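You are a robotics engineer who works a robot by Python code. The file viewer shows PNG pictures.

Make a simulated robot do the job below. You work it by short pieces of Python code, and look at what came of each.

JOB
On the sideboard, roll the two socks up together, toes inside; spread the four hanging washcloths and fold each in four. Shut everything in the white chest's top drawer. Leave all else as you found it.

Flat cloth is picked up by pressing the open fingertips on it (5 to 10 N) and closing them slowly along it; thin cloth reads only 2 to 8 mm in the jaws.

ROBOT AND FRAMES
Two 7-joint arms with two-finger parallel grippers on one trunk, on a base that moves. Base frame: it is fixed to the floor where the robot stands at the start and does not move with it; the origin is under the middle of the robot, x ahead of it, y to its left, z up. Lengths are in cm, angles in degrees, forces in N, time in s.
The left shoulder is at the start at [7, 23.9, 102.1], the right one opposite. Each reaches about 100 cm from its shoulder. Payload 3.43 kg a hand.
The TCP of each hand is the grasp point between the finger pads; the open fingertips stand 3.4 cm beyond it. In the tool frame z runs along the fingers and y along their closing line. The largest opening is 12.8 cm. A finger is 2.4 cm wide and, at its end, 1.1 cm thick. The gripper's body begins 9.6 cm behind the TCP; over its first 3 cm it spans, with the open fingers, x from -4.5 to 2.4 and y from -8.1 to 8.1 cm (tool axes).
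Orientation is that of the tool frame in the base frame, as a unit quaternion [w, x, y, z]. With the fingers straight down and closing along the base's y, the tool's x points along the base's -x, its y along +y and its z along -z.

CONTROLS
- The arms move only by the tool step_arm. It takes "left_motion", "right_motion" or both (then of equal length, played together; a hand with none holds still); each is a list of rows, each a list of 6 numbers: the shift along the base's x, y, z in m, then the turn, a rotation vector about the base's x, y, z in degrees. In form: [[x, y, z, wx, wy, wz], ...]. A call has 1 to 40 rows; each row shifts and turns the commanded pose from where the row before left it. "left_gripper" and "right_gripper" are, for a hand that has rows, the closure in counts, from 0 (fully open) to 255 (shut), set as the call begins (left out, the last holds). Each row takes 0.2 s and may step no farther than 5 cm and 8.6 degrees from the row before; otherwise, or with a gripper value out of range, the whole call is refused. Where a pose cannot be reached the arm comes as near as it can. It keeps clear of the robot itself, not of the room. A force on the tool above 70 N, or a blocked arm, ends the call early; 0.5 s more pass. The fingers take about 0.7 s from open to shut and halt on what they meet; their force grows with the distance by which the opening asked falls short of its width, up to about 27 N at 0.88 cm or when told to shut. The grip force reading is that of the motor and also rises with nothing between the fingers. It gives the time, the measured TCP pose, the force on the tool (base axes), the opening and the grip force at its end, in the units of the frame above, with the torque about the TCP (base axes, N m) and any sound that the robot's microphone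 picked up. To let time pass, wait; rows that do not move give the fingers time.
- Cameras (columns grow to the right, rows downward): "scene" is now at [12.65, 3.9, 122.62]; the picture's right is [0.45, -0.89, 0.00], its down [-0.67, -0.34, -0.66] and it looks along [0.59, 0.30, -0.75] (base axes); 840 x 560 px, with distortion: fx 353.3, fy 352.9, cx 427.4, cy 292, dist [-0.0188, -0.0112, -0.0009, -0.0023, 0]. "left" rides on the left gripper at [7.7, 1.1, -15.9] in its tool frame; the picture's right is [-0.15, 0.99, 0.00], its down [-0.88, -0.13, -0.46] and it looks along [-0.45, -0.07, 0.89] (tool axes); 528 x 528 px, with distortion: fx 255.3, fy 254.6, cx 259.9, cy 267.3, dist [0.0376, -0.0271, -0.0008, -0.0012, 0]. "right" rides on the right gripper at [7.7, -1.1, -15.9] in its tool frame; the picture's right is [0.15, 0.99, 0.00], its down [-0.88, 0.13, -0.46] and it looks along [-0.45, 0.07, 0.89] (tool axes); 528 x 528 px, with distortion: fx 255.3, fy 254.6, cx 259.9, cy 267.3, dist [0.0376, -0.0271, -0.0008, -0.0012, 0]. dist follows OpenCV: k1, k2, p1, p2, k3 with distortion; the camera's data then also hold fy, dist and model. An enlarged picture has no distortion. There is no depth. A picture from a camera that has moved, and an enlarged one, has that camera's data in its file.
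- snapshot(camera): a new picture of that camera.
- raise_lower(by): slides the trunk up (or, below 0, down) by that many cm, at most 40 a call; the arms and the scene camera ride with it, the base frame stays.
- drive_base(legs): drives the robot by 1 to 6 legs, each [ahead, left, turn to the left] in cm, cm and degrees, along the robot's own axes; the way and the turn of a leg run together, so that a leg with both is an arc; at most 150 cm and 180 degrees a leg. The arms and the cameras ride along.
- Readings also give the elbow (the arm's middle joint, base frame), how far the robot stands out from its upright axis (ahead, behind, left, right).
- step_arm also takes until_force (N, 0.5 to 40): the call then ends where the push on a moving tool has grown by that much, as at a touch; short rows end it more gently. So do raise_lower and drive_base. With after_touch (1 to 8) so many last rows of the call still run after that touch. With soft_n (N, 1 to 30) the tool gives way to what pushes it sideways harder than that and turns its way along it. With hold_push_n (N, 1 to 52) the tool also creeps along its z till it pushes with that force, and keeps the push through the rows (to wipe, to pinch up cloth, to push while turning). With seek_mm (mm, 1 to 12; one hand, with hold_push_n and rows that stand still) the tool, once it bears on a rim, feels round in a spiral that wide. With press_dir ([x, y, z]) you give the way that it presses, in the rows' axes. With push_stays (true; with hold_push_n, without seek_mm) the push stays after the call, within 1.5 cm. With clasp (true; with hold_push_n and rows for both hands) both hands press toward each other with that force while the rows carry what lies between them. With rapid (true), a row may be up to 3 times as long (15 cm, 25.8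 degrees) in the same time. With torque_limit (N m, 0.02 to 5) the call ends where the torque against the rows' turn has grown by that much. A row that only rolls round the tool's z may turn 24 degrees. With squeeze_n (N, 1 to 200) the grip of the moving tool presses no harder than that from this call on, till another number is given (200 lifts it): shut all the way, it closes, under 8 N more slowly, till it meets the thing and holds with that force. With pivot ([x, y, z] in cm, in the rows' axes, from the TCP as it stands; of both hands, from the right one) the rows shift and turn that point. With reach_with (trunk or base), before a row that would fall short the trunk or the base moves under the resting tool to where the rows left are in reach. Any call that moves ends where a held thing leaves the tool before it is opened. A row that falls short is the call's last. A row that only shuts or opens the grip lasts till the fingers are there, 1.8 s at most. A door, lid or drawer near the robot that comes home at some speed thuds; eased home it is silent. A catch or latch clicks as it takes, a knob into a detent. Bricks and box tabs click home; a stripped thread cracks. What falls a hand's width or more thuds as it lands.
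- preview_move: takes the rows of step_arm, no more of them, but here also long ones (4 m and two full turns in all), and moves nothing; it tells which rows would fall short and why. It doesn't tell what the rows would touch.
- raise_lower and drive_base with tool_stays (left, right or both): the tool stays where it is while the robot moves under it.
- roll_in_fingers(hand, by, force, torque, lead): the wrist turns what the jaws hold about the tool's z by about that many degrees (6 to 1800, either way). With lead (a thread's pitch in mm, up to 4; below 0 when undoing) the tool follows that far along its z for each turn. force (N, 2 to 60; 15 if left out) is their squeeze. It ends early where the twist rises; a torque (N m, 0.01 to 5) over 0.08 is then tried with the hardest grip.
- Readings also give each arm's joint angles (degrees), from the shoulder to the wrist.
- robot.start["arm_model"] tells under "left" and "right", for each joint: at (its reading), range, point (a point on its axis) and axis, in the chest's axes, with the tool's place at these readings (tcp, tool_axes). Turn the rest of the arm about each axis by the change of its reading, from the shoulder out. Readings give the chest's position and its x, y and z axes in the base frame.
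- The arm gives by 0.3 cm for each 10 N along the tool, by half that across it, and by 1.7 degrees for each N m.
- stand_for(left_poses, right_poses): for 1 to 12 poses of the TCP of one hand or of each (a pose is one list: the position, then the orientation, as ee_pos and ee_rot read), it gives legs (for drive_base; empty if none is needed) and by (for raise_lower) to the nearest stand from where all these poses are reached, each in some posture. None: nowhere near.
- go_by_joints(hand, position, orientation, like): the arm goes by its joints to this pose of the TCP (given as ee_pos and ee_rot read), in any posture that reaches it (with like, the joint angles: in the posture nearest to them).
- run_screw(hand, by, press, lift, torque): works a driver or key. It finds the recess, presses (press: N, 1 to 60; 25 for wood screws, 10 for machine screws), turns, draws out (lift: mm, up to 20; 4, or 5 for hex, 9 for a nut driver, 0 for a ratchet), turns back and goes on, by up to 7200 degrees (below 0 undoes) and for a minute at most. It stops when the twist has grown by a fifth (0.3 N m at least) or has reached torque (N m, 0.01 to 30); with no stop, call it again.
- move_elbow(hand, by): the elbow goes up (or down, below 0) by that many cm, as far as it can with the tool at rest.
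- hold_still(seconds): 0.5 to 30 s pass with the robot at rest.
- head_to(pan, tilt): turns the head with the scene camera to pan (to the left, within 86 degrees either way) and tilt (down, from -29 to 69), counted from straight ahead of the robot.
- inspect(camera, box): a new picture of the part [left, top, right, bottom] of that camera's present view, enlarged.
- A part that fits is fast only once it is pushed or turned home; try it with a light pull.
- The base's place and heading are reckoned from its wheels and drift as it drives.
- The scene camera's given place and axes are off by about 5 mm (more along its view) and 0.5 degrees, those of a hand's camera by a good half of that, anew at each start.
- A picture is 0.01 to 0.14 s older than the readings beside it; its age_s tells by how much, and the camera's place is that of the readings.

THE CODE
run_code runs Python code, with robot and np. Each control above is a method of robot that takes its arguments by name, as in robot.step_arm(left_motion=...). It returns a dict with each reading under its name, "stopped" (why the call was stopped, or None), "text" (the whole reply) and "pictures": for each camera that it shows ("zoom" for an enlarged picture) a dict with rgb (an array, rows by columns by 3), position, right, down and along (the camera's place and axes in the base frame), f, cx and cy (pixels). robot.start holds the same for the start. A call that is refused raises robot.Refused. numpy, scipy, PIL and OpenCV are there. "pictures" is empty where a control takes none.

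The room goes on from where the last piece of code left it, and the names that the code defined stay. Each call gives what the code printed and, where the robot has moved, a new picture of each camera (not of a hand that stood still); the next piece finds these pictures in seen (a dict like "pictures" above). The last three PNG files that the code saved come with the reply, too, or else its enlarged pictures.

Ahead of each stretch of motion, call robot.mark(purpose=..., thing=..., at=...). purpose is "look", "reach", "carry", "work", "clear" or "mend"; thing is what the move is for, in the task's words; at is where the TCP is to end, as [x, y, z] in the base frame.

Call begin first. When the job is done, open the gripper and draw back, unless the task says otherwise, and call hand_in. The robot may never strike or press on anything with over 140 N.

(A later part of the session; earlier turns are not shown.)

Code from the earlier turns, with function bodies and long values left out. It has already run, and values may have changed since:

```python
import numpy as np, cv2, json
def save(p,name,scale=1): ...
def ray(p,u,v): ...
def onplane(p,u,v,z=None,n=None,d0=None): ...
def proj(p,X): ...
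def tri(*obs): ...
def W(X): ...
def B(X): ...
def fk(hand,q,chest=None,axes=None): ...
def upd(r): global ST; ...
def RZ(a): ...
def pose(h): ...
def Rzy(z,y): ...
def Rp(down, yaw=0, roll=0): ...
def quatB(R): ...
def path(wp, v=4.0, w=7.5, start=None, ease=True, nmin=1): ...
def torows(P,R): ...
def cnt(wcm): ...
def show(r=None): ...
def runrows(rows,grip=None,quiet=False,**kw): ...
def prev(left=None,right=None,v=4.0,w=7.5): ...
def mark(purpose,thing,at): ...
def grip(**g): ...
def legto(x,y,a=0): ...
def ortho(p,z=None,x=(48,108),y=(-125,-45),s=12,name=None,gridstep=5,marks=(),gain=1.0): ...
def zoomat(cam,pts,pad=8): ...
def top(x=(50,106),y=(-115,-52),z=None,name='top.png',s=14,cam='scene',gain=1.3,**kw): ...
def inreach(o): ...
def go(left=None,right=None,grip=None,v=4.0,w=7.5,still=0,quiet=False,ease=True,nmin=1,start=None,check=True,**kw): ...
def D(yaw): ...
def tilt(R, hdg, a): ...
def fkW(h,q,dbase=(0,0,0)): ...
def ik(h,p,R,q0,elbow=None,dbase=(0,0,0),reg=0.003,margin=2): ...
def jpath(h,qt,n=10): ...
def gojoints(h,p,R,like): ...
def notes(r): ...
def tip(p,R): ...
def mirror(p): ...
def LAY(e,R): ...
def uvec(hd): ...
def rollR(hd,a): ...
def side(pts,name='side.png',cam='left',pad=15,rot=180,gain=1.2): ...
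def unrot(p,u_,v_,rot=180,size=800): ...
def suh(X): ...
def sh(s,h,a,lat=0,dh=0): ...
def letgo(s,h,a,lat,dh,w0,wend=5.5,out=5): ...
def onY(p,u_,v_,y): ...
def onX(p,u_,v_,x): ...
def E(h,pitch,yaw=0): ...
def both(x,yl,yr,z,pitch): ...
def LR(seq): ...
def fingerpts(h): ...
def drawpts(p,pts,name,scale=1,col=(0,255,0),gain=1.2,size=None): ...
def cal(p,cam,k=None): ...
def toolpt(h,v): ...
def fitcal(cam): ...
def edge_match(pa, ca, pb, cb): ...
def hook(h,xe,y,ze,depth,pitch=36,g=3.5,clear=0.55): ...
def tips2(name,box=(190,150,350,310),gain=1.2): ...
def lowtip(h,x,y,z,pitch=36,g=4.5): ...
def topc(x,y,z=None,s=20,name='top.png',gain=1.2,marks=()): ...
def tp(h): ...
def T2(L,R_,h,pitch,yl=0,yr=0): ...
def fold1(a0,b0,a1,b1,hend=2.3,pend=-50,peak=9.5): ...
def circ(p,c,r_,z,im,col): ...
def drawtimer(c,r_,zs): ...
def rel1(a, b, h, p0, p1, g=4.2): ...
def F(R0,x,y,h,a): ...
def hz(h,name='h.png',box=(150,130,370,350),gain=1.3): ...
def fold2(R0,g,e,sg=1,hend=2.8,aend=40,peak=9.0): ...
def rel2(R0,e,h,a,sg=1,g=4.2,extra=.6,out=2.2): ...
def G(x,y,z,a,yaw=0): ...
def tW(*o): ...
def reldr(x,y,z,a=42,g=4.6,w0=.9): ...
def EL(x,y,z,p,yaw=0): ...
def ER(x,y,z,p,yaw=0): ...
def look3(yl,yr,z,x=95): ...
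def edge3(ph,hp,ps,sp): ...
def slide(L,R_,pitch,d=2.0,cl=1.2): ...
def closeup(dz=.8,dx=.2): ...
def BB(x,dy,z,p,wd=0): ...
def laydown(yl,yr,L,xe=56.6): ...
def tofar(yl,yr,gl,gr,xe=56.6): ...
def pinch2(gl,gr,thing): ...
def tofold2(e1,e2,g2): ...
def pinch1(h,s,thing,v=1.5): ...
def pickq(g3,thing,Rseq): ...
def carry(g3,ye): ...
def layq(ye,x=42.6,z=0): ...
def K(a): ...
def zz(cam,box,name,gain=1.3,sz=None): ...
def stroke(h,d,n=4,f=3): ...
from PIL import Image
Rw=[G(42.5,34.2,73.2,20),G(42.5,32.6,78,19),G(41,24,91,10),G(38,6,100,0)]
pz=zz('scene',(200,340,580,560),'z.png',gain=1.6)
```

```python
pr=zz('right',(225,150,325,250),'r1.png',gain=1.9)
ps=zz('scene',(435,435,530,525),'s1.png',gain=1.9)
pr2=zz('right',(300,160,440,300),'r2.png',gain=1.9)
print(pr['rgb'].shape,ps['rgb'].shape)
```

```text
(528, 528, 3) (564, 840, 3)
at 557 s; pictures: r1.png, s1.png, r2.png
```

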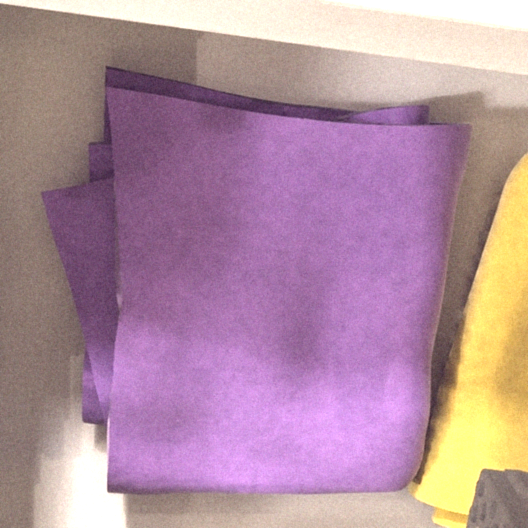

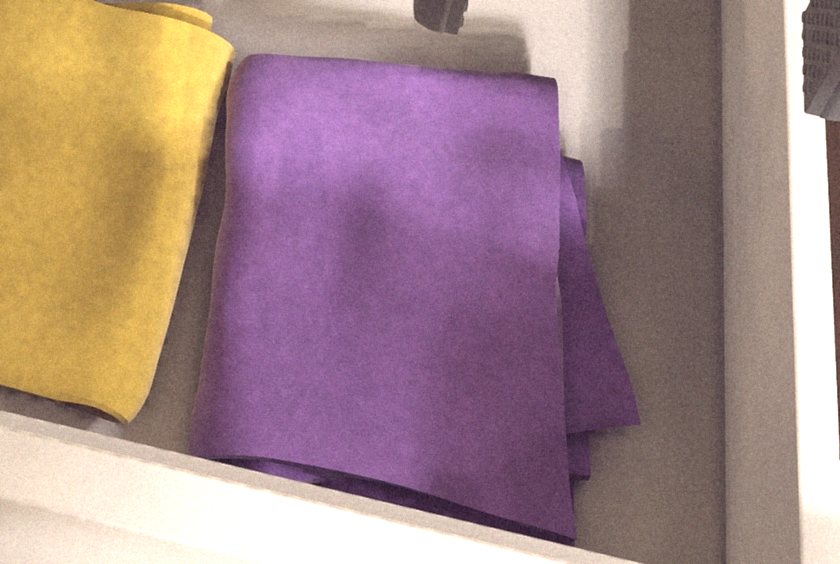

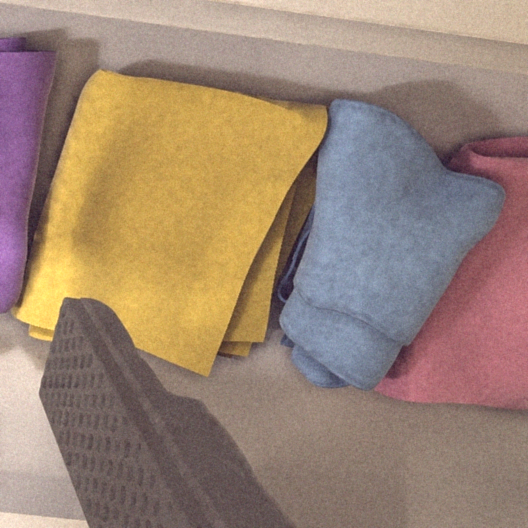

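```python
for nm,a,b in [('top',(573,538),(106,87)),('second',(640,424),(41,192)),('third',(591,478),(89,143)),('top back',(557,78),(107,491))]:
    print(nm,tW((ps,*a),(pr,*b)))
print('fourth',W(onplane(pr,106,66,69.8)), 'centre', W(onplane(pr,415,488,71)),W(onplane(pr,471,125,71.3)))
pl=cal(robot.snapshot(camera='left')['pictures']['left'],'left')
Image.fromarray(np.clip(pl['rgb']*1.4,0,255).astype(np.uint8)).resize((1056,1056),Image.LANCZOS).save('l.png')
pS=zz('scene',(120,330,600,560),'z.png',gain=1.6)
```

```text
top (array([35.9,  2.6, 70.1]), [0.06, 0.06])
second (array([39.5,  0.7, 70.7]), [0.02, 0.02])
third (array([37.7,  2.2, 70.2]), [0.0, 0.0])
top back (array([49.6,  4.3, 72.3]), [0.05, 0.05])
fourth [35.24  2.45 69.8 ] centre [48.31 15.93 71.  ] [35.17 14.83 71.3 ]
at 557 s; pictures: l.png, z.png
```

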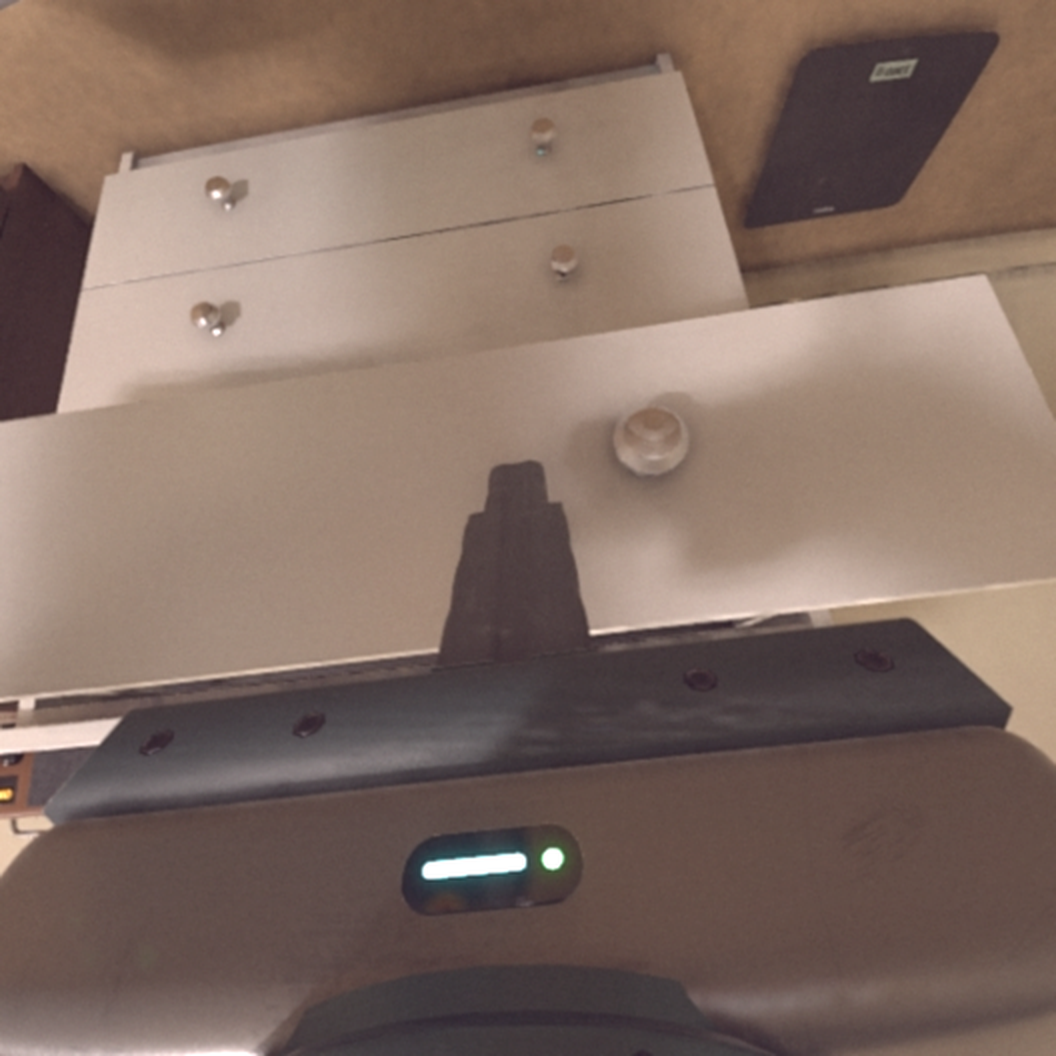

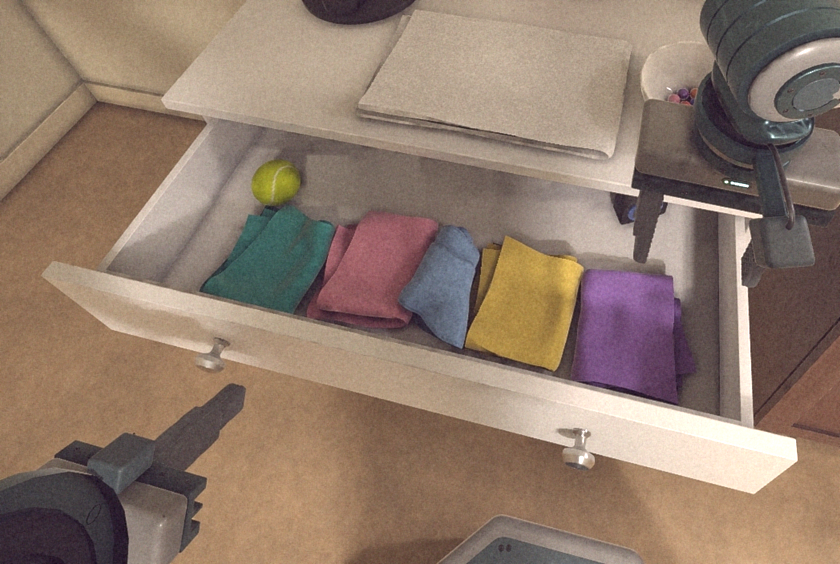

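```python
print('left knob',tW((pS,209,362),(pl,651/2,441/2)))
print('panel top left',tW((pS,44,275),(pl,1100/2,575/2)), 'bottom left',tW((pS,110,329),(pl,986/2,276/2)))
print('right knob',W(onplane(pS,578,458,74.9)))
for y in (12.4,12.9,13.4): print(y,onY(pl,205/2,315/2,y),onY(pl,217/2,188/2,y))
for y in (-5.5,-5): print(y,onY(pl,79/2,291/2,y),onY(pl,105/2,177/2,y))
for y in (74.5,75): print(y,onY(pl,716/2,185/2,y),onY(pl,681/2,72/2,y))
for u,v in ((44,275),(795,462),(400,365)): print(W(onplane(pS,u,v,82.8)))
print('top edge',[W(onplane(pS,u,v,86)) for u,v in ((163,99),(630,185))])
```

```text
left knob (array([26.8, 55.8, 74.1]), [0.11, 0.11])
panel top left (array([29.1, 74.8, 82.4]), [0.28, 0.28]) bottom left (array([28.9, 75.5, 65.9]), [0.17, 0.17])
right knob [27.37 12.98 74.9 ]
12.4 [53.39 12.4  36.45] [53.11 12.4  15.89]
12.9 [52.75 12.9  37.09] [52.48 12.9  16.8 ]
13.4 [52.11 13.4  37.73] [51.84 13.4  17.72]
-5.5 [53.91 -5.5  29.11] [54.07 -5.5   8.6 ]
-5 [53.47 -5.   29.61] [53.63 -5.    9.28]
74.5 [51.03 74.5  30.82] [51.37 74.5  10.76]
75 [51.98 75.   29.7 ] [52.33 75.    9.23]
[28.83 74.7  82.8 ]
[30.   -6.36 82.8 ]
[29.33 32.02 82.8 ]
top edge [array([51.91, 75.82, 86.  ]), array([53.08, 11.77, 86.  ])]
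at 557 s; pictures: none, as the robot has not moved
```

```python
R45=Rp(45,1)
ok=prev(left=[tip([28,49.5,76.5],R45),tip([54.5,49.85,76.5],R45)])
steps=[0.9,1.3,1.0,0.6,0.35,0.35,0.5,0.65,0.8]+[0.85]*23+[0.7,0.55,0.4]
t0=tp('left');print(t0,sum(steps),len(steps))
rows=[]
for i,s in enumerate(steps):
    dz=-0.125 if i<4 else 0
    rows.append(list(B(np.array([s,s*0.0145,dz]))/100)+[0,0,0])
mark('work',"white chest's top drawer",tip([53.7,49.85,76.5],R45)[0])
r=runrows({'left':rows});print(tp('left'))
```

```text
9 rows: every row is in reach
[24.02 49.46 76.97] 27.65 35
L p [49.24 49.88 78.89] z [ 0.71  0.01 -0.71] y [-0.02  1.   -0.01] F [-1.43 -0.53 -0.5 ] w 0.0 g 3.4 q [  56   66 -111  122  -10  -55  104] el [ 21.  74. 116.]
R p [ 38.03   5.99 103.43] z [ 0. -0. -1.] y [ 0.  1. -0.] F [-0.39  0.08  0.5 ] w 7.8 g 0.2 q [ 81  25 -82 137  87 -99 113] el [ 47. -26. 122.]
t 565.1 base [-0.5  11.67] 1.4 chest z 127.96 out [54.0, 30.0, 70.0, 46.0] stopped None
[51.63 49.91 76.48]
at 565 s; pictures: scene, left
```

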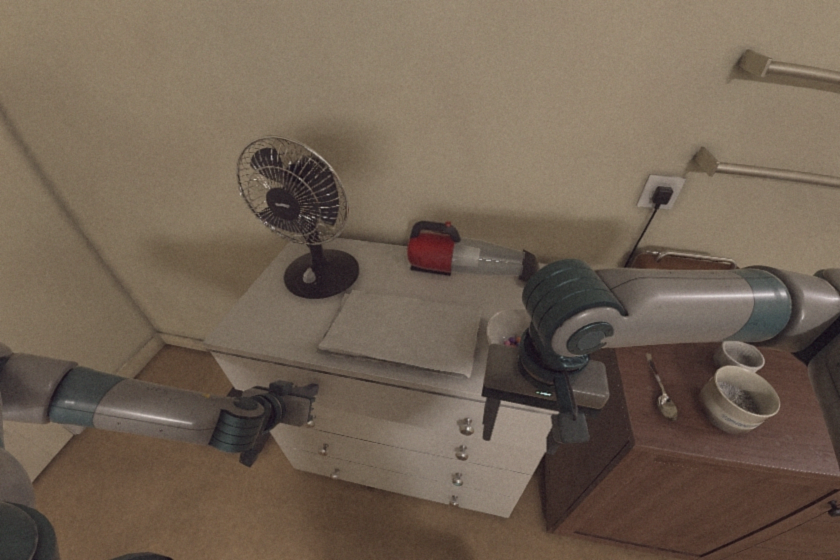

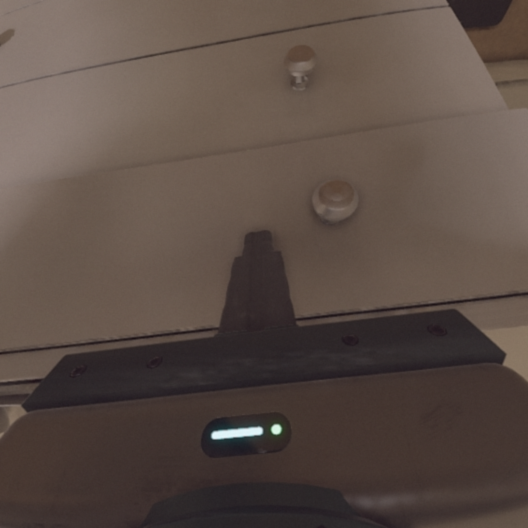

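```python
r=runrows({'left':[list(B(np.array([0.25,0.0036,0]))/100)+[0,0,0]]*14},until_force=9);print(tp('left'))
zz('scene',(200,340,580,540),'z.png',gain=1.6)
```

```text
>> heard: click
  >> stopped in row 10 (left hand): the force on the tool changed by as much as was asked; the commanded pose now lies on the row's line, as far along as the tool got
L p [50.73 49.94 78.85] z [ 0.7   0.01 -0.71] y [-0.02  1.   -0.  ] F [-3.49  0.9   1.1 ] w 0.0 g 3.2 q [  57   65 -110  120   -8  -54  102] el [ 22.  74. 116.]
R p [ 38.01   5.96 103.43] z [ 0. -0. -1.] y [ 0.  1. -0.] F [-0.78  0.16  0.3 ] w 7.8 g 0.0 q [ 81  25 -82 137  87 -99 112] el [ 47. -26. 122.]
t 567.6 base [-0.49 11.67] 1.4 chest z 127.96 out [55.0, 30.0, 70.0, 46.0] stopped stopped in row 10 (left hand): the force on the tool changed by as much as was asked; the commanded pose now lies on the row's line, as far along as the tool got
[53.12 49.98 76.44]
at 568 s; pictures: scene, left, z.png
```

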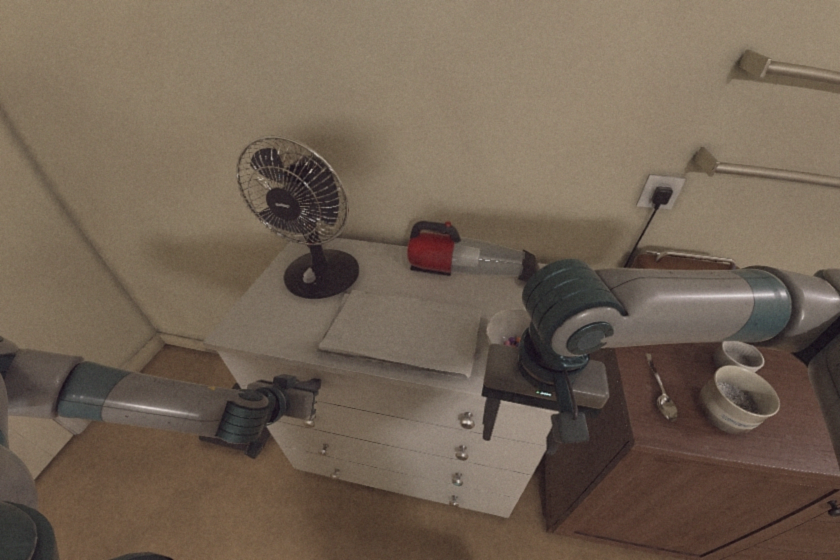

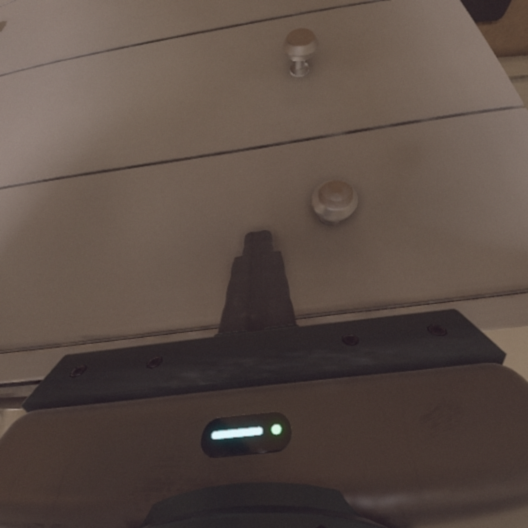

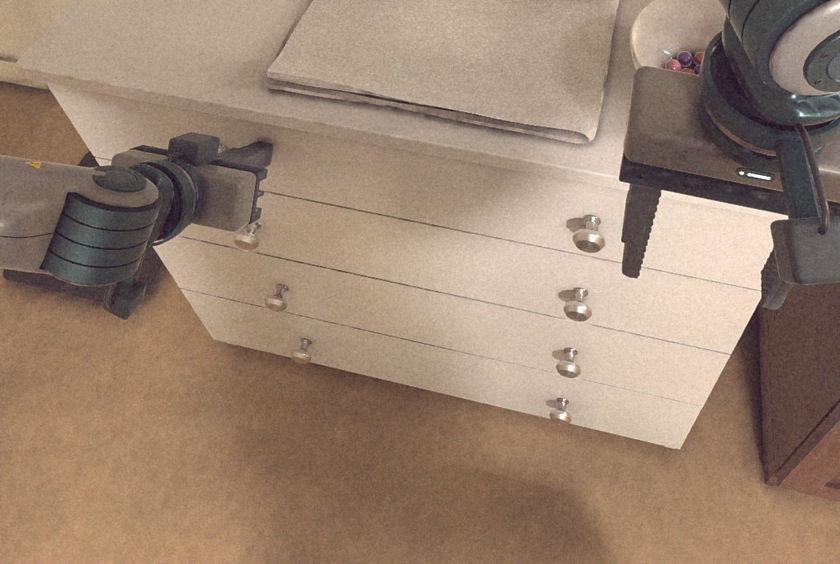

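```python
Lw=[tip([47.5,49.6,77.5],R45)];L2=[tip([38,52,84],R45)]
mark('clear',"white chest's top drawer",L2[0][0])
go(left=Lw,v=3,ease=False,quiet=True)
go(left=L2,right=[G(36,-4,101,0)],grip={'left':12.8,'right':12.8},v=3.5)
zz('scene',(200,330,600,540),'z.png',gain=1.6)
zz('scene',(540,20,840,540),'z2.png',gain=1.5)
```

```text
Traceback (most recent call last):
  File "code207", line 5, in <module>
    go(left=L2,right=[G(36,-4,101,0)],grip={'left':12.8,'right':12.8},v=3.5)
    ~~^^^^^^^^^^^^^^^^^^^^^^^^^^^^^^^^^^^^^^^^^^^^^^^^^^^^^^^^^^^^^^^^^^^^^^
  File "code15", line 13, in go
    if not ok: raise RuntimeError('not moved: '+t)
               ^^^^^^^^^^^^^^^^^^^^^^^^^^^^^^^^^^^
RuntimeError: not moved: right hand would fall short: row 4, 5 (row 4: joint 4 at its end (1 is at the shoulder); short by 1.6 cm and 0.0 degrees; the last pose is in reach with the trunk moved by -10.0 cm; with reach_with the robot looks for a place from which the rows are in reach)
at 568 s; pictures: scene, left
```

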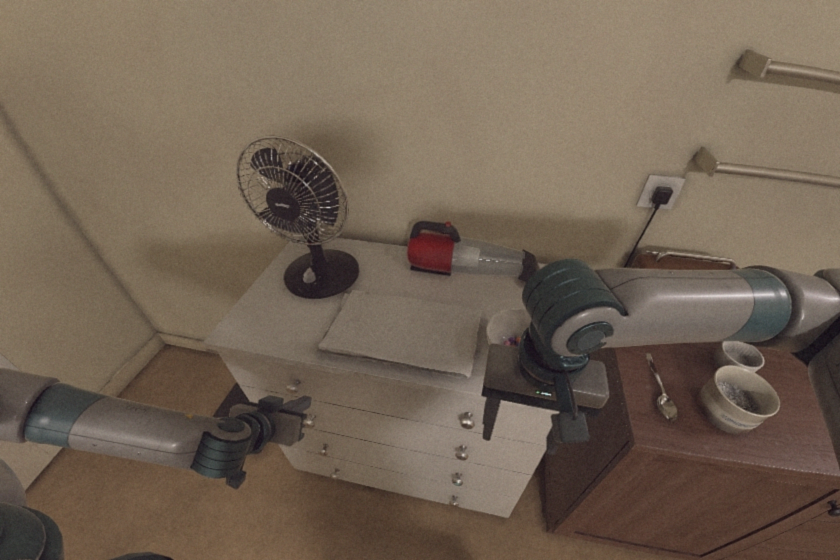

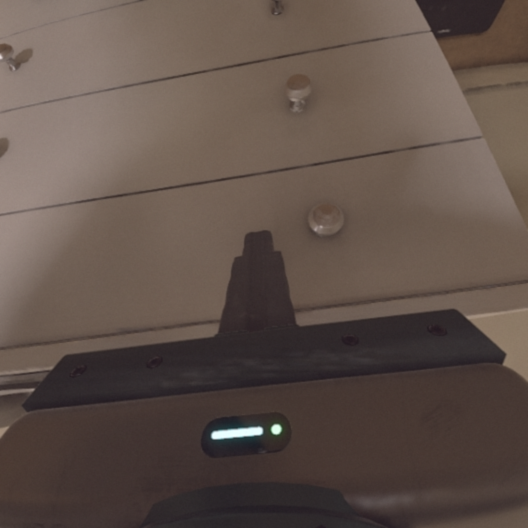

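```python
pR,RR=pose('right')
go(left=L2,right=[(pR,RR)],grip={'left':12.8,'right':12.8},v=3.5)
zz('scene',(200,330,600,540),'z.png',gain=1.6)
zz('scene',(540,20,840,540),'z2.png',gain=1.5)
```

```text
L p [35.55 52.02 86.4 ] z [ 0.71  0.01 -0.71] y [-0.01  1.   -0.  ] F [ 0.39 -0.08  0.2 ] w 12.77 g 0.1 q [  48   84 -112  142  -22  -60  103] el [ 10.  78. 122.]
R p [ 38.02   6.03 103.47] z [ 0. -0. -1.] y [ 0.  1. -0.] F [-0.63 -0.08  0.4 ] w 12.81 g 0.0 q [ 81  25 -82 137  87 -99 112] el [ 47. -26. 122.]
t 569.8 base [-0.5  11.66] 1.4 chest z 127.97 out [54.0, 30.0, 74.0, 46.0] stopped None
at 570 s; pictures: scene, right, left, z.png, z2.png
```

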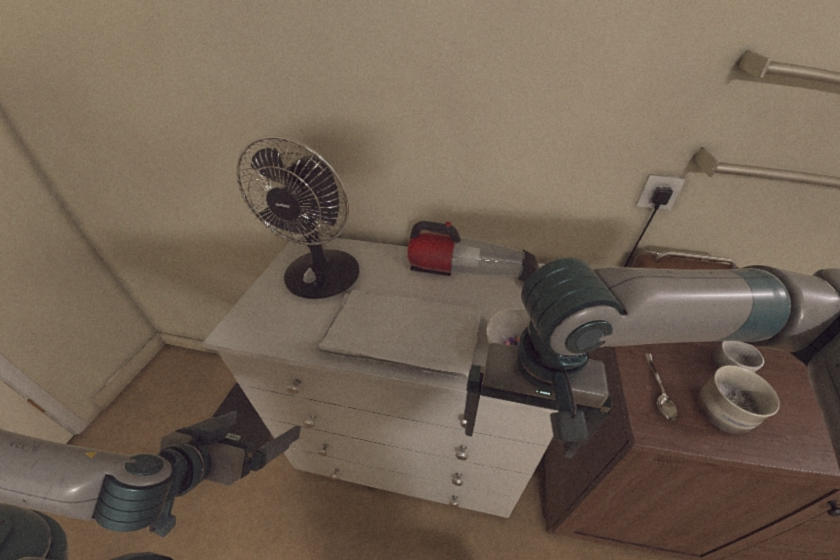

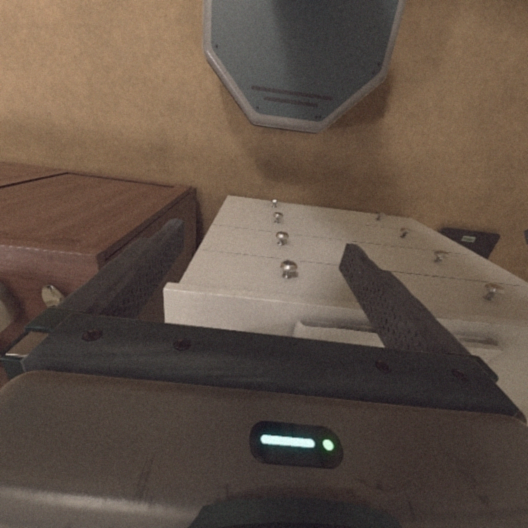

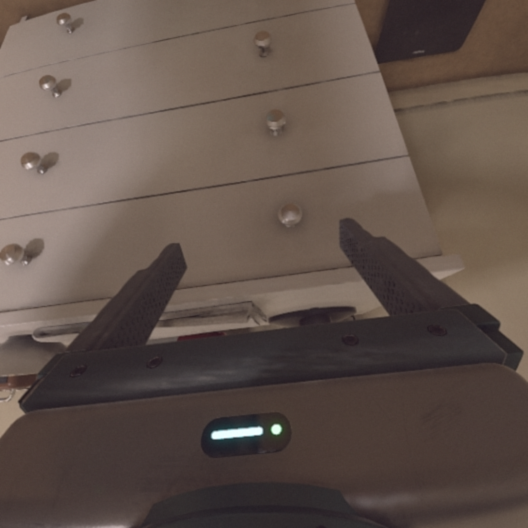

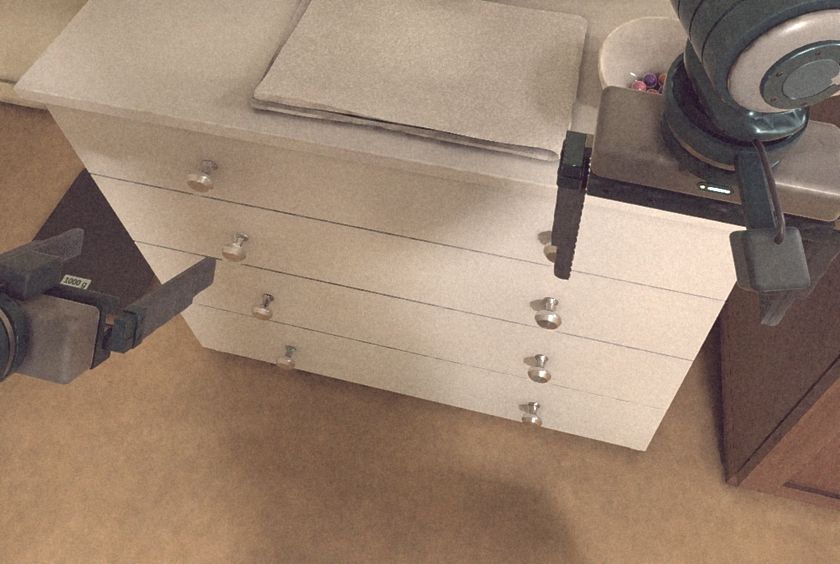

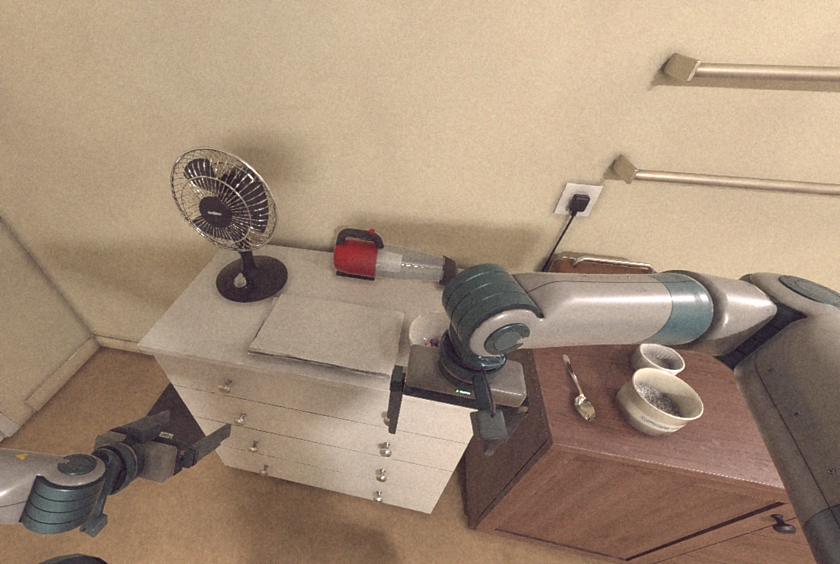

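Request:
hand_in()

```text
Handed in.
```

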